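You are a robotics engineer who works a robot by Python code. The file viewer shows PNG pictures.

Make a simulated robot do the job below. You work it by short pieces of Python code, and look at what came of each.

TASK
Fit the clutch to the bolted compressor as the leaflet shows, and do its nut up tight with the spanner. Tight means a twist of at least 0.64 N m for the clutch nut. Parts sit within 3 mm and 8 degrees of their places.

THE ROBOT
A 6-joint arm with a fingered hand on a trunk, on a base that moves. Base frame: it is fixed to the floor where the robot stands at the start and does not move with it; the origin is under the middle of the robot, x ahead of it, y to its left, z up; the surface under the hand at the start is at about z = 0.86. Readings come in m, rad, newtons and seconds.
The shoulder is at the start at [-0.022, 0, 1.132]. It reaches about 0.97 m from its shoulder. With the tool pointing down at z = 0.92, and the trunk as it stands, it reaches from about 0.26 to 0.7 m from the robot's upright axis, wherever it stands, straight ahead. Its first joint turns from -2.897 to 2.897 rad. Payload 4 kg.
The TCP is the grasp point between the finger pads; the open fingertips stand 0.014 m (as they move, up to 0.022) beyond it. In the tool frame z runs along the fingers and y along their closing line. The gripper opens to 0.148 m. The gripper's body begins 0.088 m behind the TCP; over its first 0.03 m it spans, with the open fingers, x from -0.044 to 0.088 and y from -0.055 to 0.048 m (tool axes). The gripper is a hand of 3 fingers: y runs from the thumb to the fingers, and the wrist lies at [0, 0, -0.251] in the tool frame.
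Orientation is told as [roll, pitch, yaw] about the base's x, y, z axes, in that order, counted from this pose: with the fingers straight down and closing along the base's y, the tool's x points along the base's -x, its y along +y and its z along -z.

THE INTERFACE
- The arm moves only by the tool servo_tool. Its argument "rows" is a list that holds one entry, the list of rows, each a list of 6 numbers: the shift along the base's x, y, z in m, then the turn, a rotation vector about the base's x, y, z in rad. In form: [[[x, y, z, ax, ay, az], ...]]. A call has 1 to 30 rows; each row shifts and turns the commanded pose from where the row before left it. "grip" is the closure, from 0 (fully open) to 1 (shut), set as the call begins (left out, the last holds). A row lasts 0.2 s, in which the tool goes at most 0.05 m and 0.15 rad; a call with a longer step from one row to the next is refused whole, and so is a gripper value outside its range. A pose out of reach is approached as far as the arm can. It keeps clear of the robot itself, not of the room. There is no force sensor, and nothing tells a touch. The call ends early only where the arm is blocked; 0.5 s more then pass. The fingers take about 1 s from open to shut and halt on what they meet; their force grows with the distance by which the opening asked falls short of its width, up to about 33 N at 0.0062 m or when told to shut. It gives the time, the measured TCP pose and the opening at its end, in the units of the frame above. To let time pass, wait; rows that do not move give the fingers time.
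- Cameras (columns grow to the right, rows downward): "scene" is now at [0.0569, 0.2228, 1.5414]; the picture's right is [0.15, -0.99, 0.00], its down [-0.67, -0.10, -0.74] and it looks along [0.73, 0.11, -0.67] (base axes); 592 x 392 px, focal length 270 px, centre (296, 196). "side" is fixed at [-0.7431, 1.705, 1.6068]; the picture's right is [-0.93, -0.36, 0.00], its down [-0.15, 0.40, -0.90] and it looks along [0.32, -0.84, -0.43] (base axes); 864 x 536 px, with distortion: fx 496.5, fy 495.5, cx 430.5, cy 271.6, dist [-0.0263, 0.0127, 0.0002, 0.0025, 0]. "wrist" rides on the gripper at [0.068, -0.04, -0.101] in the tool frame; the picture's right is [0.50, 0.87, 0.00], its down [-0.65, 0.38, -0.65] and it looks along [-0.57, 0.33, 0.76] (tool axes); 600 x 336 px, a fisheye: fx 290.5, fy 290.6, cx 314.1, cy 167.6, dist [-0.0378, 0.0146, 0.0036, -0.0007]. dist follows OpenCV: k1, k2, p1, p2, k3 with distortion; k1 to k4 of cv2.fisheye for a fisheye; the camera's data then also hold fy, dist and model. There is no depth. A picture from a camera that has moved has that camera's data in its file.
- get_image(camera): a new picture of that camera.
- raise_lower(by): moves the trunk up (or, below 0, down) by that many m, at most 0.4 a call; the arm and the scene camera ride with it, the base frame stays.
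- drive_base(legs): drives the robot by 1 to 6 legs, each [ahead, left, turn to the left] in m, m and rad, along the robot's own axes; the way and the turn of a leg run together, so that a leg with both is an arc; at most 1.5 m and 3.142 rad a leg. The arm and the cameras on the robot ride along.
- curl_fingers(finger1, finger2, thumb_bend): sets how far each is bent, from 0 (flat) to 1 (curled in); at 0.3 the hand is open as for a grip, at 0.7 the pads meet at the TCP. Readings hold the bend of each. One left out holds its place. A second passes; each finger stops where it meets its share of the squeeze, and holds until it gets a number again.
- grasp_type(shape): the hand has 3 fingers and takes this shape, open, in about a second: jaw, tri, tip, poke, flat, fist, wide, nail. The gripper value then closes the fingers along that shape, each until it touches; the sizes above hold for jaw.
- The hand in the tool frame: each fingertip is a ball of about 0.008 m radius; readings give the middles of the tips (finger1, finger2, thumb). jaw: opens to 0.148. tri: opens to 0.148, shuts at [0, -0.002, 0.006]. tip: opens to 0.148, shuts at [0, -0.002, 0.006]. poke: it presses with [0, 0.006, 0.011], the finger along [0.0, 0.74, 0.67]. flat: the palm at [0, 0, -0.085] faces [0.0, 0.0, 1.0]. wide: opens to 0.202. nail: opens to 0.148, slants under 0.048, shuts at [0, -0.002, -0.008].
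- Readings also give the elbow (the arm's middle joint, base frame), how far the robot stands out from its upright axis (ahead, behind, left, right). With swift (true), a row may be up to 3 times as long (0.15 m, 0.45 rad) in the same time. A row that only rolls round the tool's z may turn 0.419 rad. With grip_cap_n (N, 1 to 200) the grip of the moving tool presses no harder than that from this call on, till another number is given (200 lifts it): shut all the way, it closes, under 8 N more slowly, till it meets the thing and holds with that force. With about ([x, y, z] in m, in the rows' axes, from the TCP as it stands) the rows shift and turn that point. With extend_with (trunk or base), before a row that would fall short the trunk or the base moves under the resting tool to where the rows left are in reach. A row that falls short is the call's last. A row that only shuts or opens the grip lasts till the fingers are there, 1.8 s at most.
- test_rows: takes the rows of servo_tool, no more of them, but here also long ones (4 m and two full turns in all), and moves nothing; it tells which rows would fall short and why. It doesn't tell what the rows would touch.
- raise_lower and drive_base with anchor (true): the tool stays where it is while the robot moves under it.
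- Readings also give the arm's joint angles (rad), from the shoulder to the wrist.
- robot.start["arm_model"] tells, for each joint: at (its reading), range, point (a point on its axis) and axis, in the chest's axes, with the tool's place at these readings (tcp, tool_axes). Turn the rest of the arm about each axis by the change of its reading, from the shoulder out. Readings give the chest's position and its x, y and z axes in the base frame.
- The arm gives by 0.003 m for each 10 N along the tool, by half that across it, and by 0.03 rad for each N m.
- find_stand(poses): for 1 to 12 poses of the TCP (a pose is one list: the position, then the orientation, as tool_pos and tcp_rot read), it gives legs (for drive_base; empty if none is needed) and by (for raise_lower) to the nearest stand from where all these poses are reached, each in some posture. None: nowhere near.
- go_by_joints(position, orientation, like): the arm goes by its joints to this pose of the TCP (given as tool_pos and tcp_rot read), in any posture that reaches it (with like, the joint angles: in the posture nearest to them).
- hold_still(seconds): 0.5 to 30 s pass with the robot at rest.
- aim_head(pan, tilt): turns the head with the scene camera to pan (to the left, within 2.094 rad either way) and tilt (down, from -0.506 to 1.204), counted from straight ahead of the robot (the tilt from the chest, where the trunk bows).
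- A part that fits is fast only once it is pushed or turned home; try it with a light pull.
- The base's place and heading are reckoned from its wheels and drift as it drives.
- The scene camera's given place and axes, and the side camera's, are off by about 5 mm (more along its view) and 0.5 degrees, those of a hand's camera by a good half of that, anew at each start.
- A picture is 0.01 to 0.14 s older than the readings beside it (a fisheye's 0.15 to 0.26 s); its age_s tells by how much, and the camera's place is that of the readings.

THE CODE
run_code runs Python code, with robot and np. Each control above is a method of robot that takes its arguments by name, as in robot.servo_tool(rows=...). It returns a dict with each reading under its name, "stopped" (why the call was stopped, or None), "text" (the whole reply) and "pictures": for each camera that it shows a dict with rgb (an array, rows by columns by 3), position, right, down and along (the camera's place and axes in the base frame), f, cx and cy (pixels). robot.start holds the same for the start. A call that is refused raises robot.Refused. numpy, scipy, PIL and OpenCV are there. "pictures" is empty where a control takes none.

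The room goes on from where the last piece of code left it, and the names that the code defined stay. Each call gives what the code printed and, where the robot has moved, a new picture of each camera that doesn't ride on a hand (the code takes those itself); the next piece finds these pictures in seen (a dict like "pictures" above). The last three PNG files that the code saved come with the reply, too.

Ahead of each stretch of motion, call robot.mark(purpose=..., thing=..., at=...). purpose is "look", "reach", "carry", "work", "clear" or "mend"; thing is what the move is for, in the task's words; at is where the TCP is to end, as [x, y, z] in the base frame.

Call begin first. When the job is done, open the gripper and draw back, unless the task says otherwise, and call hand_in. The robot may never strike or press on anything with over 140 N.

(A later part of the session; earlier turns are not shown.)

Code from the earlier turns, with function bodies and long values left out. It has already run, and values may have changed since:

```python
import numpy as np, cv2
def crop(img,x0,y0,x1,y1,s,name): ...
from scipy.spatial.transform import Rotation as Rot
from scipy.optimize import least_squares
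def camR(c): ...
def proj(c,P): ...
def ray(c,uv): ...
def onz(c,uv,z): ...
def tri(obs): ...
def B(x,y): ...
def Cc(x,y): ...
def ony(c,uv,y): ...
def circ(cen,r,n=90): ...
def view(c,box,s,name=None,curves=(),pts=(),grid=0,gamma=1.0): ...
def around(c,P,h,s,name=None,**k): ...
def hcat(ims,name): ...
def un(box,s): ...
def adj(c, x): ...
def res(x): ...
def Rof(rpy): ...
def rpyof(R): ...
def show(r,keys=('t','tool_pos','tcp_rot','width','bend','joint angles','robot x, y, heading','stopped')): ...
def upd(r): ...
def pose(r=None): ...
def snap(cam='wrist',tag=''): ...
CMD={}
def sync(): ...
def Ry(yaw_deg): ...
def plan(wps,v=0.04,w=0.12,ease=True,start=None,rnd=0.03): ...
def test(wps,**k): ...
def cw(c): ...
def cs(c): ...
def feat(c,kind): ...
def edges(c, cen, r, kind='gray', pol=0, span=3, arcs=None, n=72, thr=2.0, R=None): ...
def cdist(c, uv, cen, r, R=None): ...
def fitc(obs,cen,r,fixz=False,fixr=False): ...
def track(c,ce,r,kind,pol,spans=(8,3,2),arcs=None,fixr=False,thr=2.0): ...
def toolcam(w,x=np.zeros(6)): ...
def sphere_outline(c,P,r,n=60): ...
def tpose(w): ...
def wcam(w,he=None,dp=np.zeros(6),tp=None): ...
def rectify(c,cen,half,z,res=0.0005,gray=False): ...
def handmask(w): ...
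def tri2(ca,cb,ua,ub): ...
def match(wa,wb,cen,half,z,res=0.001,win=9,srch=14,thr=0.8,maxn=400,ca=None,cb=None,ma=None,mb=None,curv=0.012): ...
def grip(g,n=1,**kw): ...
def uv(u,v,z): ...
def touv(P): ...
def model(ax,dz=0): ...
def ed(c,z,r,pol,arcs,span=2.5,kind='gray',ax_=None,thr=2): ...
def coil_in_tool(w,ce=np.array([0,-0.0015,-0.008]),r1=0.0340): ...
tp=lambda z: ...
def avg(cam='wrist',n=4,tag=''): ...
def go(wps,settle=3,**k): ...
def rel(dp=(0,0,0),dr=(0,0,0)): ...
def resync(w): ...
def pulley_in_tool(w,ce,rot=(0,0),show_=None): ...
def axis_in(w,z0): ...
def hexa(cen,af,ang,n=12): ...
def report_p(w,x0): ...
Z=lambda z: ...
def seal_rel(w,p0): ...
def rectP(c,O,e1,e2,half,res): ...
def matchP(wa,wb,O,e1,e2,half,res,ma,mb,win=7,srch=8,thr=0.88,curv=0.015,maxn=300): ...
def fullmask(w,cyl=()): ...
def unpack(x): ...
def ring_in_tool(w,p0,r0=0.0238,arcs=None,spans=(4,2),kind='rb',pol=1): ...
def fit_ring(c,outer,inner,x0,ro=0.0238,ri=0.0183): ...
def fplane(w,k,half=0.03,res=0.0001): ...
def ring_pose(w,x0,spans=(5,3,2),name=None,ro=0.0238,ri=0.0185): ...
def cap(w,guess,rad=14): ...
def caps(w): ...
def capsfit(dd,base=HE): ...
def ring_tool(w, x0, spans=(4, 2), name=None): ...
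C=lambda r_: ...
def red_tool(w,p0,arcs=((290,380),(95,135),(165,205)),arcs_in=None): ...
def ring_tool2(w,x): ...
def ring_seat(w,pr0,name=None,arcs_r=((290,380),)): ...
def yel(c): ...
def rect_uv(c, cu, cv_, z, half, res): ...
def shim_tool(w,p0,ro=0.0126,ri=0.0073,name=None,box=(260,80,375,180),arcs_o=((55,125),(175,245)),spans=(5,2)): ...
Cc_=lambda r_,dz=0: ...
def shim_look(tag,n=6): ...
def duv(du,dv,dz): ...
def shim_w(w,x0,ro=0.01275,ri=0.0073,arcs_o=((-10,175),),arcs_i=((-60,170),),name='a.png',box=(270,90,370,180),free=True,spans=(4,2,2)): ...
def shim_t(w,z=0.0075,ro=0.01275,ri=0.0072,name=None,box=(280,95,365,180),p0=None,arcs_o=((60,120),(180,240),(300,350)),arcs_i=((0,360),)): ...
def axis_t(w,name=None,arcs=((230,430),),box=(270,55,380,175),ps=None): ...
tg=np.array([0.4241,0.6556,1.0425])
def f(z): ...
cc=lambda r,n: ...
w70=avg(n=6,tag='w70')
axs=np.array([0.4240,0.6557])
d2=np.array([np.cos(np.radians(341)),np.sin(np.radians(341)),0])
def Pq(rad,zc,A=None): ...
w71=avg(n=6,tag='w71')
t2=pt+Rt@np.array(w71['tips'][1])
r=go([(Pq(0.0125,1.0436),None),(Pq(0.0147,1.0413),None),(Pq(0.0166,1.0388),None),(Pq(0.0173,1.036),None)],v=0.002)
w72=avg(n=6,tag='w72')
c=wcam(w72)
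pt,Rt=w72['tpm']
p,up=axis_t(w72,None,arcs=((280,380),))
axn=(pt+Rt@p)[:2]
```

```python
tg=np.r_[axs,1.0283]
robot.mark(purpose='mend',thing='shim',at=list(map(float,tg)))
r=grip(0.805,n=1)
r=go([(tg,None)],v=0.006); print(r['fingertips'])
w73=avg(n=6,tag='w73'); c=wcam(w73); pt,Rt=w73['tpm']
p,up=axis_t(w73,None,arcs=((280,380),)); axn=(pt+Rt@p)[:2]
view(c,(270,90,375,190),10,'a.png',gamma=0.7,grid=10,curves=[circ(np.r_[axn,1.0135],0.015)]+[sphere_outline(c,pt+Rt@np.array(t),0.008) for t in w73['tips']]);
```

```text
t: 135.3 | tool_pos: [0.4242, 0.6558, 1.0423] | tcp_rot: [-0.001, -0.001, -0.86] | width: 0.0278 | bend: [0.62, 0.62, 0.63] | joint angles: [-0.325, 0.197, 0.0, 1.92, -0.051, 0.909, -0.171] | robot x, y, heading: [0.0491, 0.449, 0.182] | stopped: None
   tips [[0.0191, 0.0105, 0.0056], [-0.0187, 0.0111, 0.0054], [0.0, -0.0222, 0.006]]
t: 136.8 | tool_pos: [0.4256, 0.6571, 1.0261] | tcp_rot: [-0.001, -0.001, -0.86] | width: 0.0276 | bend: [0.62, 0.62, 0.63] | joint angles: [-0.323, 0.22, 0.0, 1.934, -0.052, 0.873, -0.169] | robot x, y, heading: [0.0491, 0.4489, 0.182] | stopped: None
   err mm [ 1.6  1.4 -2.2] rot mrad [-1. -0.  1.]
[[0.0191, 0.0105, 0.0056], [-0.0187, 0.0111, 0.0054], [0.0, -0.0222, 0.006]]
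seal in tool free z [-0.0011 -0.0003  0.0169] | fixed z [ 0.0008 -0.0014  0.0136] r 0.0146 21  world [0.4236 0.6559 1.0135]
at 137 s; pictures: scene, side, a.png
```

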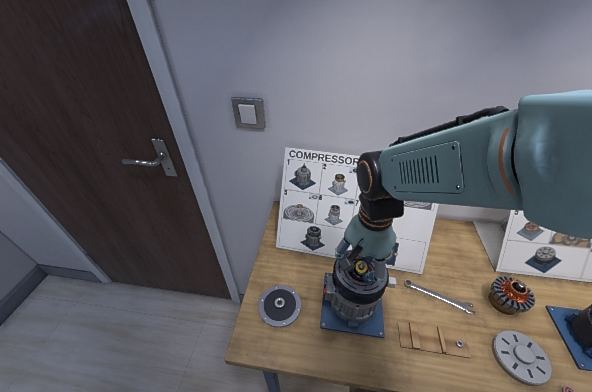

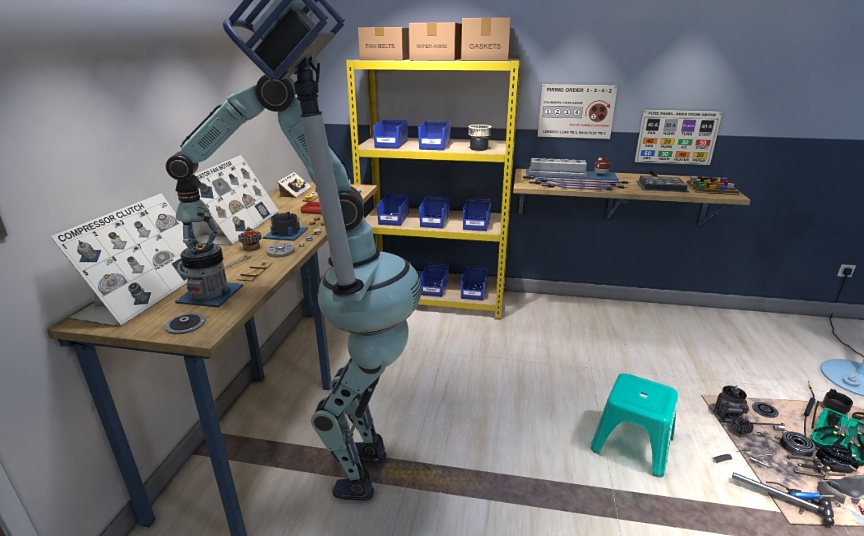

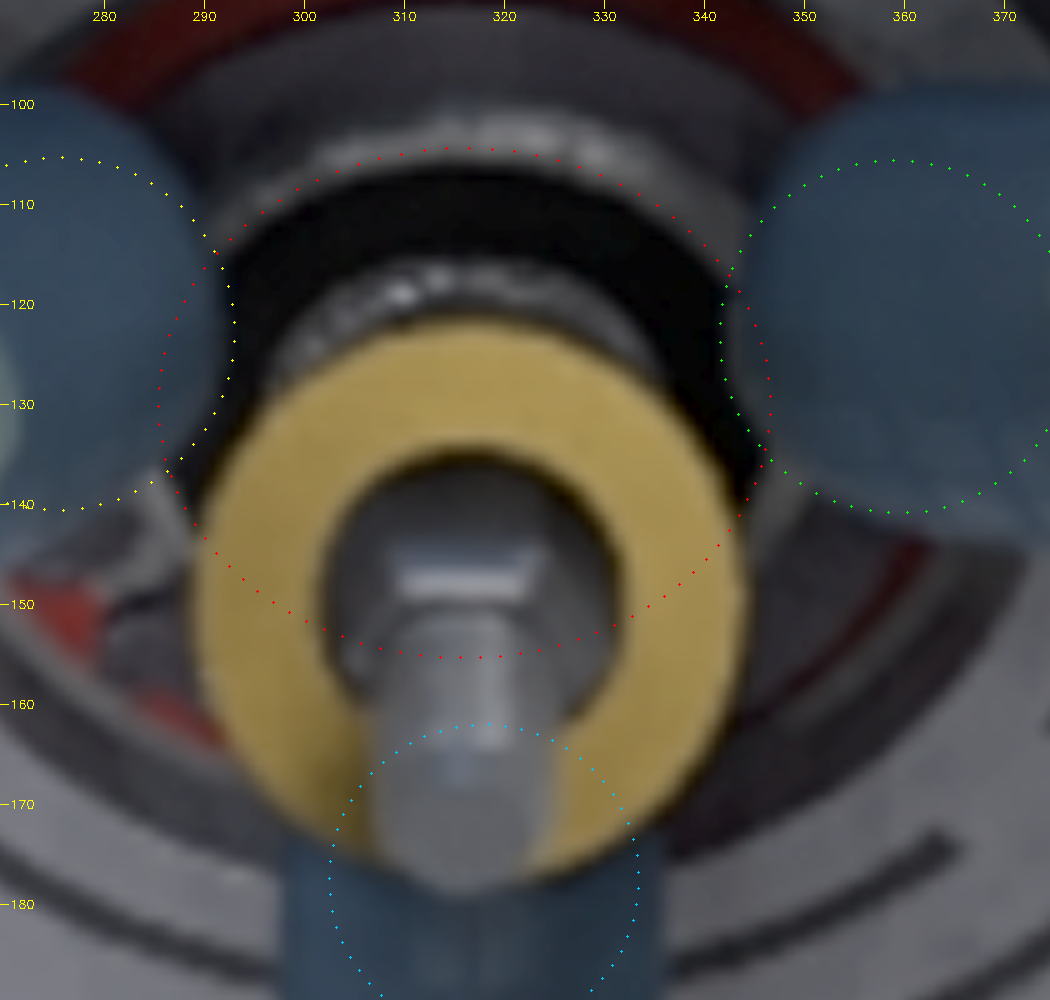

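```python
r=grip(0.86,n=6,grip_cap_n=2)
w74=avg(n=6,tag='w74'); c=wcam(w74); pt,Rt=w74['tpm']
view(c,(270,90,375,190),10,'a.png',gamma=0.7,grid=10,curves=[sphere_outline(c,pt+Rt@np.array(t),0.008) for t in w74['tips']]);
```

```text
t: 139.0 | tool_pos: [0.4256, 0.6572, 1.0262] | tcp_rot: [-0.001, -0.001, -0.86] | width: 0.0212 | bend: [0.64, 0.64, 0.64] | joint angles: [-0.323, 0.22, 0.0, 1.934, -0.052, 0.873, -0.169] | robot x, y, heading: [0.0491, 0.449, 0.182] | stopped: None
   tips [[0.0157, 0.0086, 0.0061], [-0.0163, 0.0092, 0.006], [-0.0001, -0.0196, 0.0062]]
at 139 s; pictures: scene, side, a.png
```

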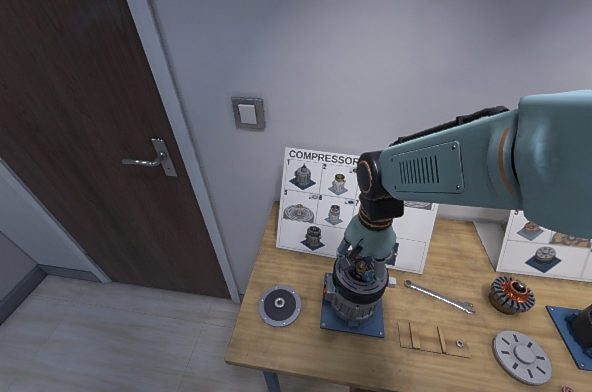

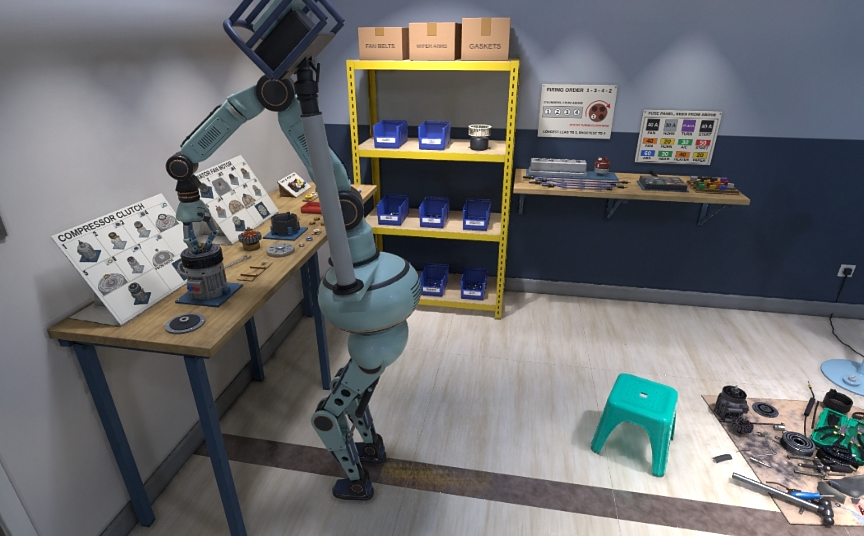

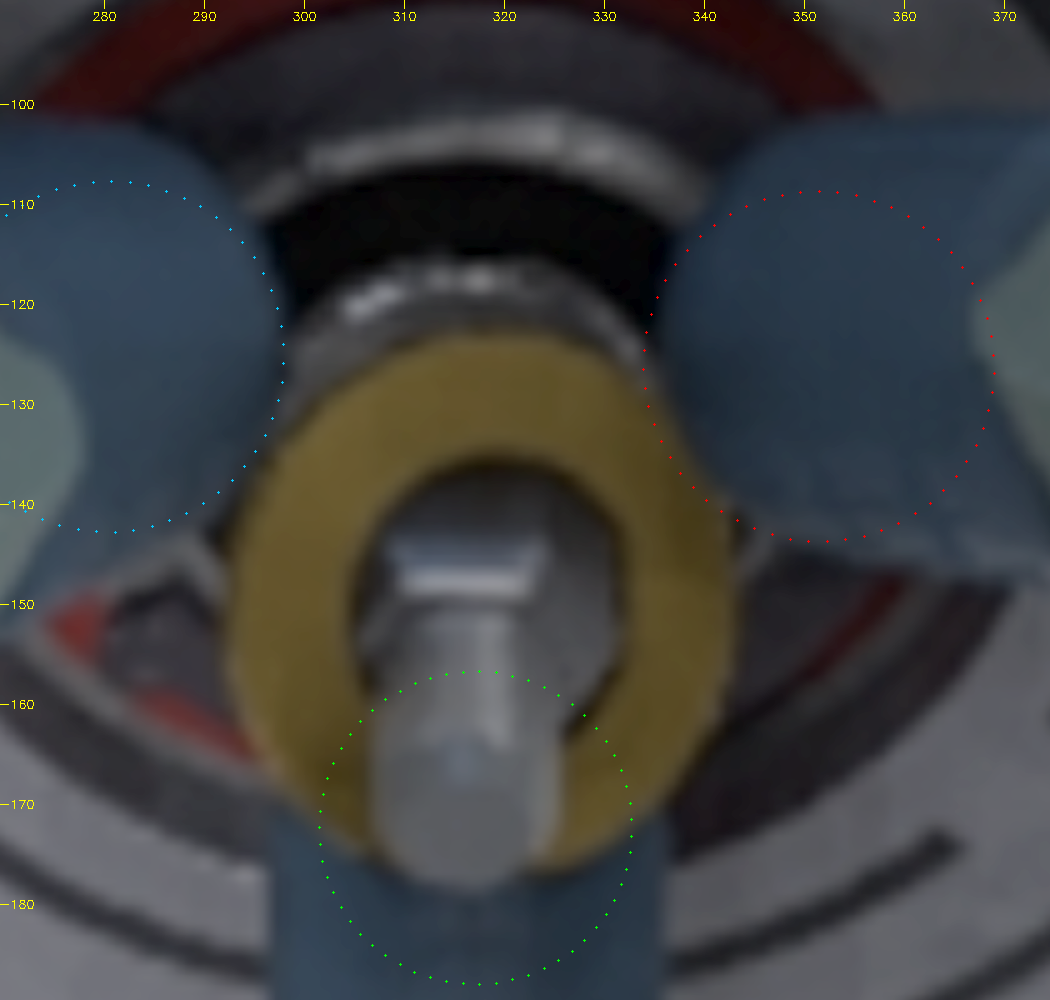

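```python
def fit_hang(w,axn,inits,name='a.png',box=(275,105,365,190),arc=150):
    c=wcam(w); pt,Rt=w['tpm']; y=yel(c)
    cd=(c['position'][:2]-axn); cd/=np.linalg.norm(cd); az=np.degrees(np.arctan2(cd[1],cd[0])); res=[]
    for (th,la,z0) in inits:
        l=np.radians(az+la); lo=np.array([np.cos(l),np.sin(l)]); t=np.radians(th)
        x=np.r_[axn+lo*0.001,z0,-t*lo[1],t*lo[0]]
        for sp in (5,3,2):
            R=Rot.from_rotvec([x[3],x[4],0]).as_matrix()
            eo=edges(y,x[:3],0.01275,'gray',-1,sp,[(az-arc,az+arc)],thr=3,R=R); ei=edges(y,x[:3],0.0070,'gray',1,sp,[(az-120,az+120)],thr=3,R=R)
            def f(z):
                R=Rot.from_rotvec([z[3],z[4],0]).as_matrix()
                return np.r_[cdist(c,eo,z[:3],0.01265,R),cdist(c,ei,z[:3],0.0070,R),(z[:2]-axn)/0.001]
            o=least_squares(f,x,loss='soft_l1',f_scale=0.4,x_scale=[1e-3]*3+[.05]*2); x=o.x
        R=Rot.from_rotvec([x[3],x[4],0]).as_matrix(); n=R[:,2]; rim=x[:3]+circ((0,0,0),0.01275,360)@R.T
        print('centre',((x[:2]-axn)*1000).round(1),x[2].round(4),'tilt',np.degrees(np.arccos(n[2])).round(1),'low az rel cam',((np.degrees(np.arctan2(n[1],n[0]))-az+180)%360-180).round(0),'cost',round(o.cost,2))
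        for nm,t in zip(('f1','f2','th'),w['tips']):
            T=pt+Rt@np.array(t); d=np.linalg.norm(rim-T,axis=1); i=d.argmin(); print('   ',nm,'dist',(d[i]*1000).round(1),'rim above centre',((rim[i,2]-T[2])*1000).round(1),'rel az',((np.degrees(np.arctan2(*(T[:2]-axn)[::-1]))-az+180)%360-180).round(0),'radial',(np.linalg.norm(T[:2]-axn)*1000).round(1))
        res.append((o.cost,x))
    x=min(res,key=lambda a:a[0])[1]; R=Rot.from_rotvec([x[3],x[4],0]).as_matrix(); cc=lambda r,n: x[:3]+circ((0,0,0),r,n)@R.T
    view(c,box,11,name,gamma=0.6,grid=10,curves=[cc(0.01275,90),cc(0.0071,60),hexa(np.r_[axn,1.031],0.012,280.7),circ(np.r_[axn,1.0435],0.004,30)]); return x
x=fit_hang(w74,axn,[(38,-35,1.030),(38,35,1.030),(20,-50,1.030),(50,-20,1.03),(50,20,1.03)])
x=fit_hang(w73,axn,[(30,0,1.030),(42,0,1.030)],name='b.png')
```

```text
centre [0.5 1.3] 1.0296 tilt 42.8 low az rel cam -39.0 cost 16.92
    f1 dist 7.1 rim above centre 0.4 rel az -64.0 radial 18.1
    f2 dist 17.0 rim above centre 12.3 rel az -178.0 radial 20.1
    th dist 11.2 rim above centre 7.4 rel az 62.0 radial 18.1
centre [1.6 0.1] 1.0271 tilt 43.6 low az rel cam 31.0 cost 17.64
    f1 dist 7.4 rim above centre 4.0 rel az -64.0 radial 18.1
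    f2 dist 15.3 rim above centre 11.4 rel az -178.0 radial 20.1
    th dist 9.6 rim above centre -1.6 rel az 62.0 radial 18.1
centre [0.4 1.3] 1.0296 tilt 42.8 low az rel cam -39.0 cost 17.02
    f1 dist 7.0 rim above centre 0.4 rel az -64.0 radial 18.1
    f2 dist 17.1 rim above centre 12.3 rel az -178.0 radial 20.1
    th dist 11.3 rim above centre 7.4 rel az 62.0 radial 18.1
centre [0.5 1.3] 1.0296 tilt 42.8 low az rel cam -39.0 cost 16.93
    f1 dist 7.0 rim above centre 0.4 rel az -64.0 radial 18.1
    f2 dist 17.1 rim above centre 12.3 rel az -178.0 radial 20.1
    th dist 11.3 rim above centre 7.4 rel az 62.0 radial 18.1
centre [1.6 0.1] 1.0271 tilt 43.7 low az rel cam 31.0 cost 17.54
    f1 dist 7.4 rim above centre 4.0 rel az -64.0 radial 18.1
    f2 dist 15.3 rim above centre 11.3 rel az -178.0 radial 20.1
    th dist 9.6 rim above centre -1.6 rel az 62.0 radial 18.1
centre [-1.   0.4] 1.0306 tilt 28.4 low az rel cam 18.0 cost 24.77
    f1 dist 11.7 rim above centre 7.4 rel az -63.0 radial 21.8
    f2 dist 19.6 rim above centre 14.6 rel az -178.0 radial 23.1
    th dist 9.8 rim above centre 4.9 rel az 62.0 radial 20.8
centre [-1.   0.4] 1.0306 tilt 28.5 low az rel cam 18.0 cost 24.82
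    f1 dist 11.7 rim above centre 7.4 rel az -63.0 radial 21.8
    f2 dist 19.6 rim above centre 14.6 rel az -178.0 radial 23.1
    th dist 9.8 rim above centre 4.9 rel az 62.0 radial 20.8
at 139 s; pictures: a.png, b.png
```

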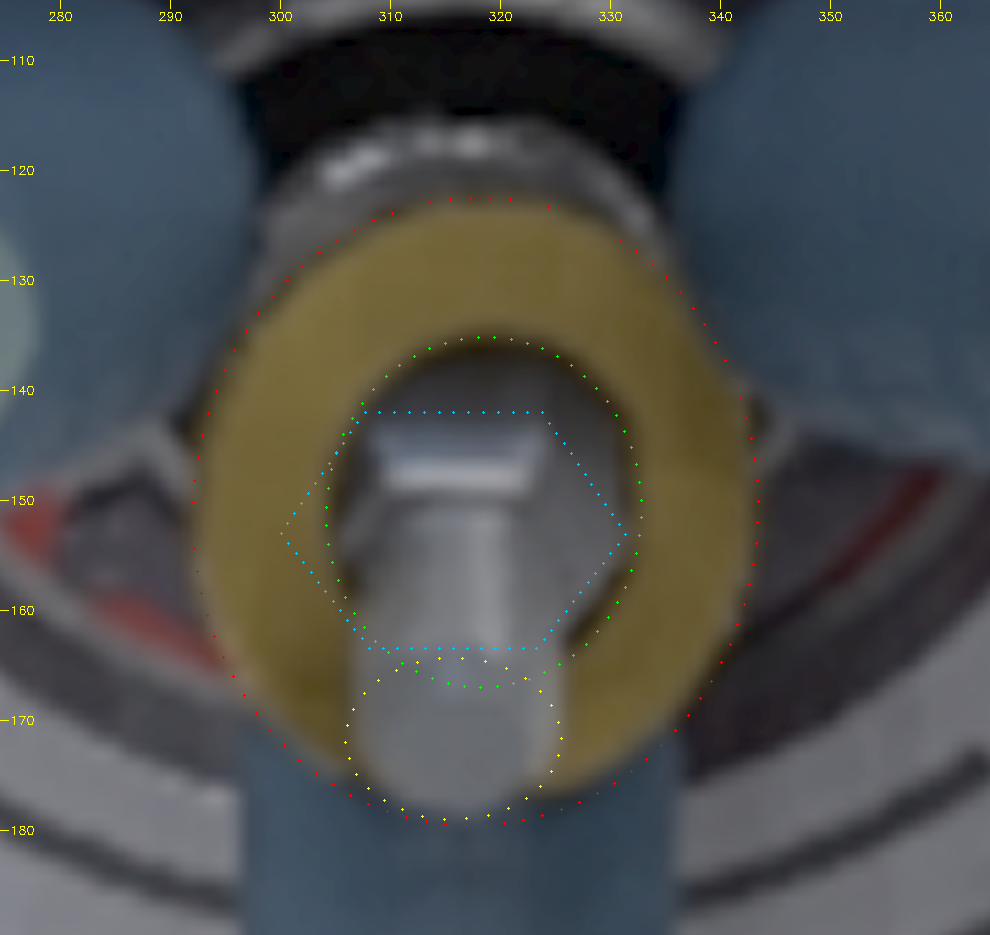

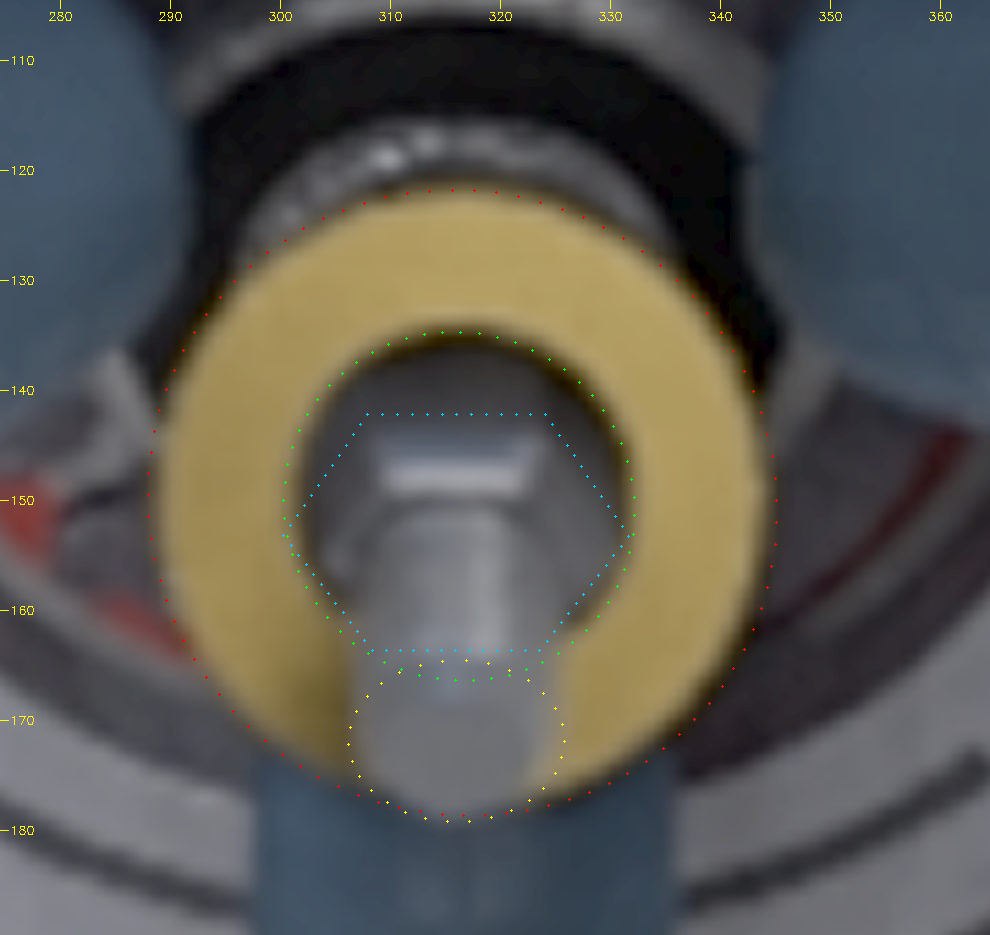

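```python
r=grip(0.825,n=3,grip_cap_n=8)
w75=avg(n=6,tag='w75')
x=fit_hang(w75,axn,[(38,-35,1.030),(38,35,1.030),(30,0,1.030)])
```

```text
t: 140.0 | tool_pos: [0.4256, 0.6571, 1.0262] | tcp_rot: [-0.001, -0.001, -0.86] | width: 0.0255 | bend: [0.63, 0.63, 0.63] | joint angles: [-0.323, 0.22, 0.0, 1.934, -0.052, 0.873, -0.169] | robot x, y, heading: [0.0491, 0.449, 0.182] | stopped: None
   tips [[0.0176, 0.0094, 0.0061], [-0.0187, 0.0106, 0.0057], [0.0003, -0.0209, 0.0058]]
centre [0.8 1.3] 1.029 tilt 39.7 low az rel cam -38.0 cost 19.92
    f1 dist 8.7 rim above centre 0.3 rel az -63.0 radial 20.0
    f2 dist 17.8 rim above centre 12.2 rel az -178.0 radial 22.9
    th dist 11.4 rim above centre 6.7 rel az 61.0 radial 19.4
centre [1.2 0.2] 1.0277 tilt 44.5 low az rel cam 31.0 cost 17.16
    f1 dist 9.2 rim above centre 4.6 rel az -63.0 radial 20.0
    f2 dist 17.6 rim above centre 11.8 rel az -178.0 radial 22.9
    th dist 10.8 rim above centre -1.6 rel az 61.0 radial 19.4
centre [0.8 1.3] 1.029 tilt 39.8 low az rel cam -38.0 cost 19.83
    f1 dist 8.8 rim above centre 0.3 rel az -63.0 radial 20.0
    f2 dist 17.8 rim above centre 12.2 rel az -178.0 radial 22.9
    th dist 11.4 rim above centre 6.7 rel az 61.0 radial 19.4
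at 140 s; pictures: scene, side, a.png
```

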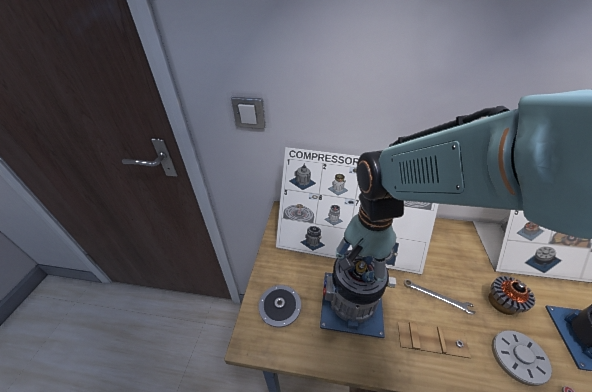

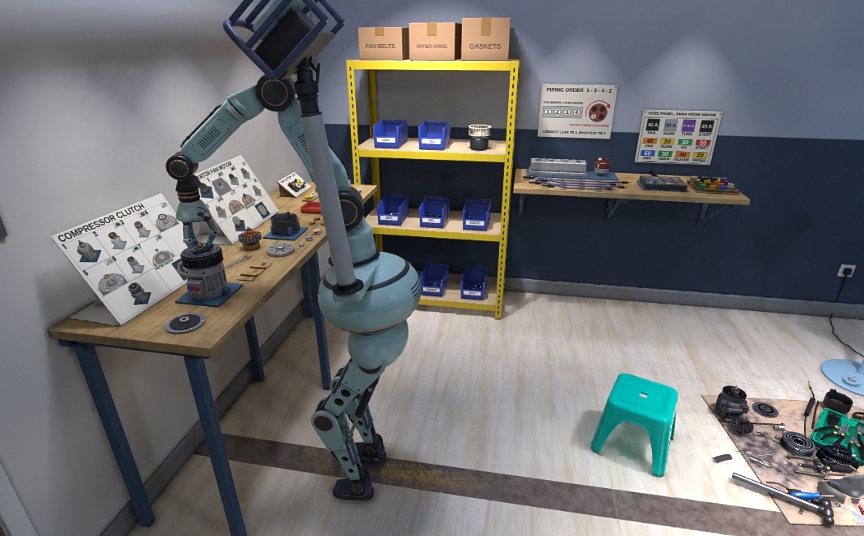

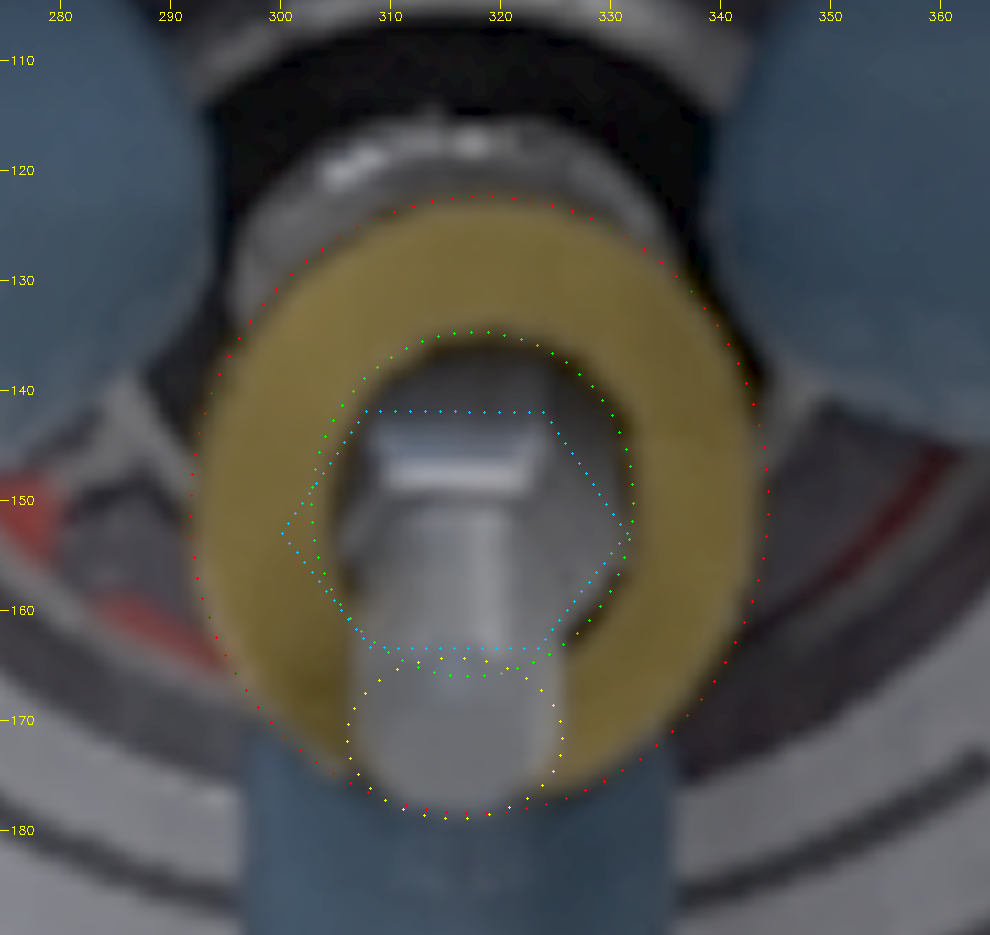

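```python
r=go([rel((-0.0009,-0.0005,0.0),(0,0,np.radians(-38)))],w=0.14); print(r['fingertips'])
w76=avg(n=6,tag='w76'); c=wcam(w76); pt,Rt=w76['tpm']
p,up=axis_t(w76,None,arcs=((280,380),)); axn2=(pt+Rt@p)[:2]; print(pt)
x=fit_hang(w76,axn2,[(40,-15,1.030),(40,15,1.030),(30,0,1.030)])
```

```text
t: 141.9 | tool_pos: [0.4218, 0.6556, 1.0284] | tcp_rot: [0.003, -0.002, -1.522] | width: 0.0256 | bend: [0.63, 0.63, 0.63] | joint angles: [-0.323, 0.213, 0.0, 1.944, -0.054, 0.864, 0.49] | robot x, y, heading: [0.0491, 0.449, 0.182] | stopped: None
   err mm [-1.3  0.4  0.1] rot mrad [-2. -4.  2.]
[[0.0176, 0.0094, 0.0061], [-0.0187, 0.0106, 0.0057], [0.0003, -0.0209, 0.0058]]
seal in tool free z [0.0014 0.001  0.0148] | fixed z [0.0016 0.0009 0.0144] r 0.01496 19  world [0.424  0.6564 1.0135]
[0.4232 0.6548 1.0279]
centre [0.3 0.1] 1.0289 tilt 34.0 low az rel cam -17.0 cost 13.41
    f1 dist 6.6 rim above centre 1.4 rel az -60.0 radial 18.1
    f2 dist 18.0 rim above centre 13.5 rel az 173.0 radial 22.5
    th dist 10.7 rim above centre 4.5 rel az 61.0 radial 21.8
centre [0.3 0.1] 1.0289 tilt 34.3 low az rel cam -18.0 cost 13.32
    f1 dist 6.6 rim above centre 1.4 rel az -60.0 radial 18.1
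    f2 dist 18.1 rim above centre 13.6 rel az 173.0 radial 22.5
    th dist 10.7 rim above centre 4.5 rel az 61.0 radial 21.8
centre [0.3 0.2] 1.0289 tilt 34.6 low az rel cam -18.0 cost 13.35
    f1 dist 6.6 rim above centre 1.4 rel az -60.0 radial 18.1
    f2 dist 18.2 rim above centre 13.6 rel az 173.0 radial 22.5
    th dist 10.7 rim above centre 4.6 rel az 61.0 radial 21.8
at 142 s; pictures: scene, side, a.png
```

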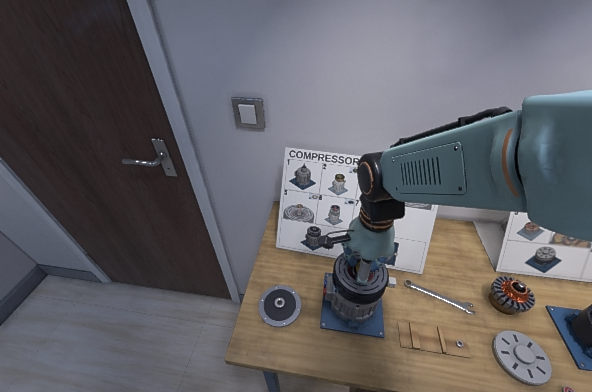

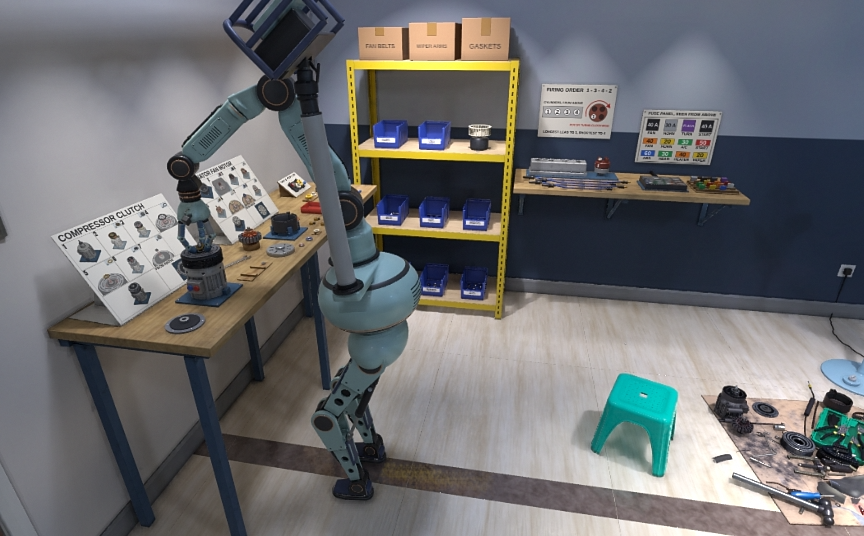

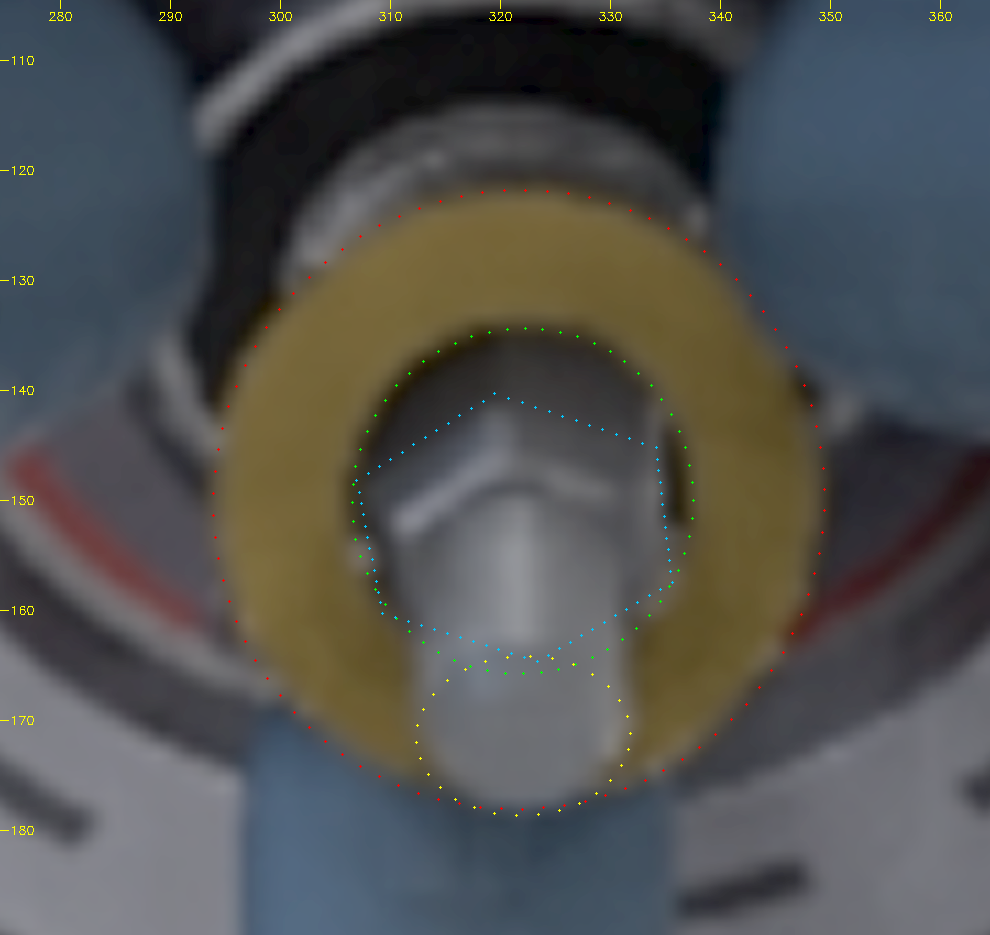

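```python
r=go([rel((0.0009,0.0015,0.0)),rel((0.0009,0.0015,0.0),(0,0,np.radians(-20)))],w=0.12,v=0.002); print(r['fingertips'])
w77=avg(n=6,tag='w77'); c=wcam(w77); pt,Rt=w77['tpm']
p,up=axis_t(w77,None,arcs=((280,380),)); axn2=(pt+Rt@p)[:2]; print(pt)
x=fit_hang(w77,axn2,[(40,-15,1.030),(40,15,1.030),(30,0,1.030)])
```

```text
t: 143.6 | tool_pos: [0.4239, 0.6568, 1.0277] | tcp_rot: [0.003, -0.002, -1.873] | width: 0.0256 | bend: [0.63, 0.63, 0.63] | joint angles: [-0.325, 0.216, 0.0, 1.939, -0.056, 0.866, 0.845] | robot x, y, heading: [0.0491, 0.449, 0.182] | stopped: None
   err mm [-0.1  0.1 -0.6] rot mrad [-3. -3. -0.]
[[0.0176, 0.0094, 0.0061], [-0.0187, 0.0106, 0.0057], [0.0003, -0.0209, 0.0058]]
seal in tool free z [-0.0021  0.0023  0.0203] | fixed z [0.0015 0.0001 0.014 ] r 0.01424 20  world [0.4244 0.6574 1.0135]
[0.4238 0.656  1.0275]
centre [ 0.2 -0.1] 1.0299 tilt 25.8 low az rel cam -7.0 cost 11.68
    f1 dist 8.0 rim above centre 4.8 rel az -62.0 radial 18.6
    f2 dist 17.6 rim above centre 13.6 rel az 176.0 radial 22.7
    th dist 10.4 rim above centre 5.6 rel az 61.0 radial 21.0
centre [ 0.2 -0.1] 1.0298 tilt 25.8 low az rel cam -7.0 cost 11.72
    f1 dist 8.0 rim above centre 4.8 rel az -62.0 radial 18.6
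    f2 dist 17.6 rim above centre 13.6 rel az 176.0 radial 22.7
    th dist 10.4 rim above centre 5.5 rel az 61.0 radial 21.0
centre [ 0.2 -0. ] 1.0299 tilt 25.9 low az rel cam -7.0 cost 11.66
    f1 dist 8.0 rim above centre 4.8 rel az -62.0 radial 18.6
    f2 dist 17.6 rim above centre 13.6 rel az 176.0 radial 22.7
    th dist 10.4 rim above centre 5.6 rel az 61.0 radial 21.0
at 144 s; pictures: scene, side, a.png
```

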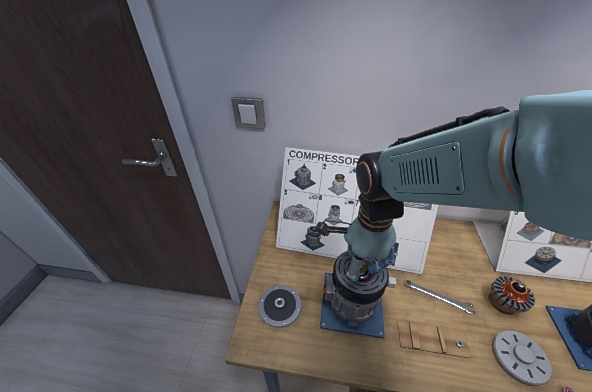

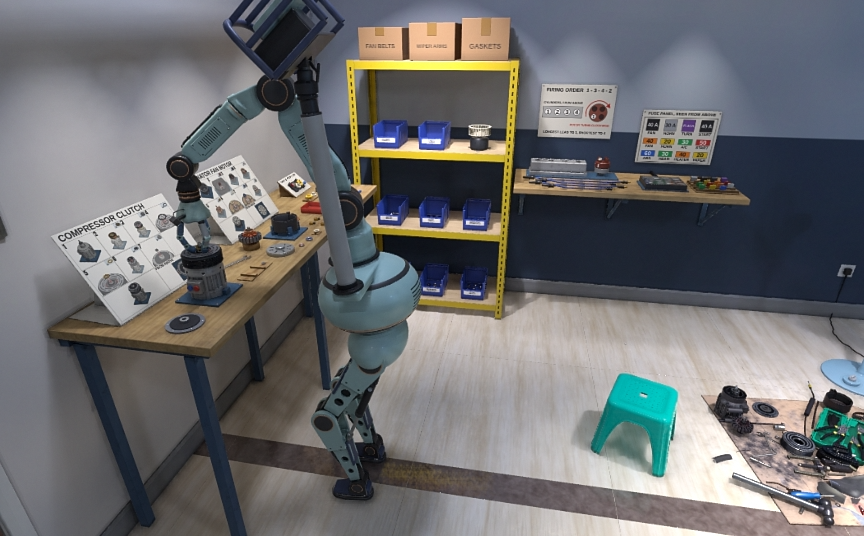

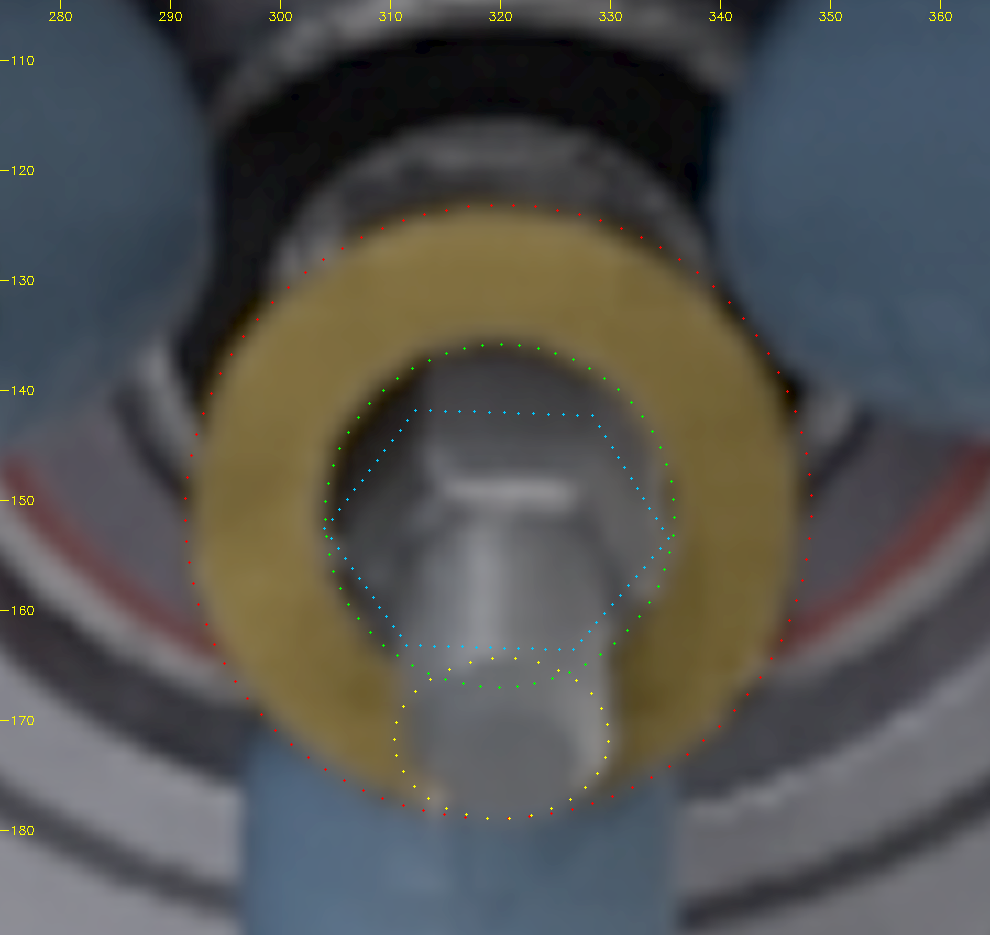

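```python
r=upd(robot.curl_fingers(finger1=0.631,finger2=0.641,thumb_bend=0.643)); show(r); print(r['fingertips'])
w78=avg(n=6,tag='w78')
x=fit_hang(w78,axn2,[(35,-10,1.030),(35,10,1.030)])
```

```text
t: 144.5 | tool_pos: [0.4239, 0.6568, 1.0277] | tcp_rot: [0.003, 0.0, -1.873] | width: 0.0195 | bend: [0.63, 0.64, 0.64] | joint angles: [-0.325, 0.216, 0.0, 1.939, -0.056, 0.866, 0.845] | robot x, y, heading: [0.0491, 0.449, 0.182] | stopped: None
[[0.0176, 0.0094, 0.0061], [-0.0167, 0.01, 0.0057], [0.0005, -0.0194, 0.0065]]
centre [ 0.3 -0.4] 1.0294 tilt 26.5 low az rel cam -5.0 cost 10.77
    f1 dist 7.8 rim above centre 4.3 rel az -62.0 radial 18.6
    f2 dist 15.9 rim above centre 13.2 rel az 177.0 radial 20.7
    th dist 9.3 rim above centre 5.4 rel az 61.0 radial 19.5
centre [ 0.3 -0.4] 1.0294 tilt 26.4 low az rel cam -6.0 cost 10.7
    f1 dist 7.8 rim above centre 4.3 rel az -62.0 radial 18.6
    f2 dist 15.9 rim above centre 13.3 rel az 177.0 radial 20.7
    th dist 9.4 rim above centre 5.5 rel az 61.0 radial 19.5
at 145 s; pictures: scene, side, a.png
```

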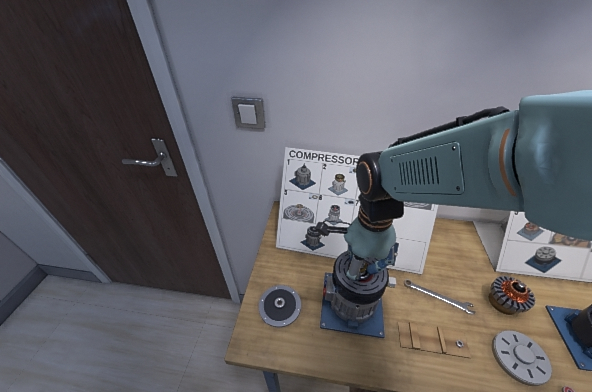

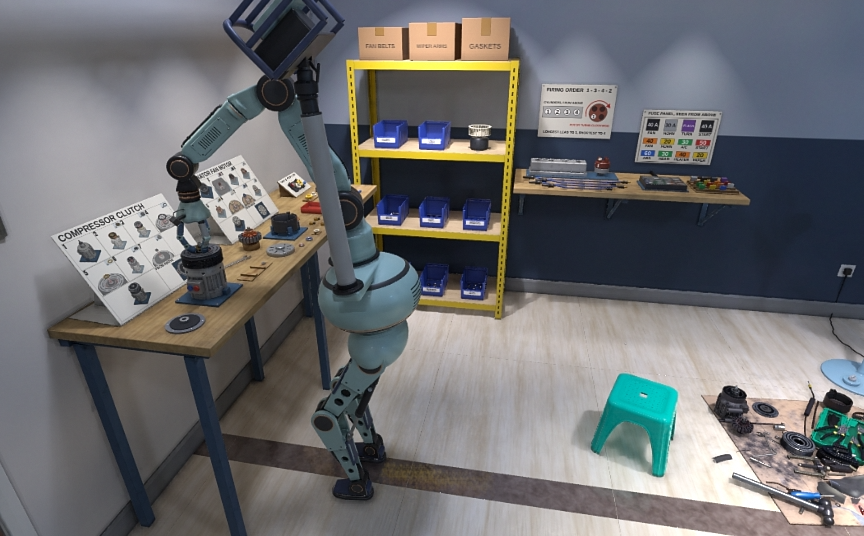

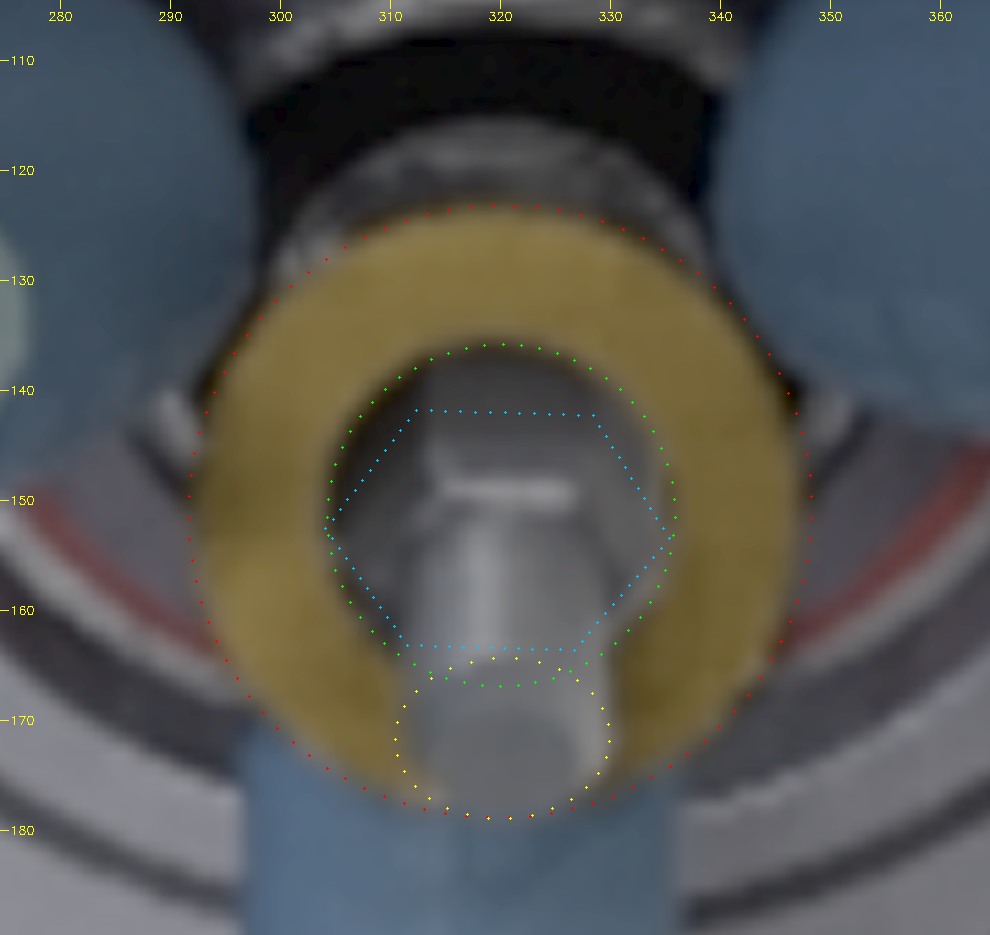

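```python
robot.mark(purpose='mend',thing='shim',at=list(map(float,CMD['p']+[0,0,0.005])))
r=go([rel((0,0,0.005))],v=0.0012); print(r['fingertips'])
w79=avg(n=6,tag='w79'); c=wcam(w79); pt,Rt=w79['tpm']
p,up=axis_t(w79,None,arcs=((280,380),)); axn3=(pt+Rt@p)[:2]; print(pt)
x=fit_hang(w79,axn3,[(30,0,1.031),(5,0,1.031)],box=(275,95,365,185))
```

```text
t: 146.4 | tool_pos: [0.4235, 0.6561, 1.0347] | tcp_rot: [0.003, 0.0, -1.873] | width: 0.0195 | bend: [0.63, 0.64, 0.64] | joint angles: [-0.326, 0.208, 0.0, 1.932, -0.054, 0.881, 0.843] | robot x, y, heading: [0.0491, 0.449, 0.182] | stopped: None
   err mm [-0.5 -0.6  1.4] rot mrad [-1. -3. -0.]
[[0.0176, 0.0094, 0.0061], [-0.0167, 0.01, 0.0057], [0.0005, -0.0194, 0.0065]]
seal in tool free z [-0.      0.0011  0.0215] | fixed z [0.0004 0.0008 0.0207] r 0.01491 21  world [0.4247 0.6558 1.0135]
[0.4237 0.6557 1.0342]
centre [0.  1.1] 1.0306 tilt 34.3 low az rel cam -25.0 cost 12.11
    f1 dist 8.0 rim above centre -3.2 rel az -58.0 radial 19.2
    f2 dist 13.0 rim above centre 8.5 rel az 176.0 radial 19.4
    th dist 7.5 rim above centre 1.8 rel az 58.0 radial 20.3
centre [0.  1.1] 1.0306 tilt 34.0 low az rel cam -24.0 cost 12.23
    f1 dist 7.9 rim above centre -3.2 rel az -58.0 radial 19.2
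    f2 dist 12.9 rim above centre 8.4 rel az 176.0 radial 19.4
    th dist 7.5 rim above centre 1.9 rel az 58.0 radial 20.3
at 146 s; pictures: scene, side, a.png
```

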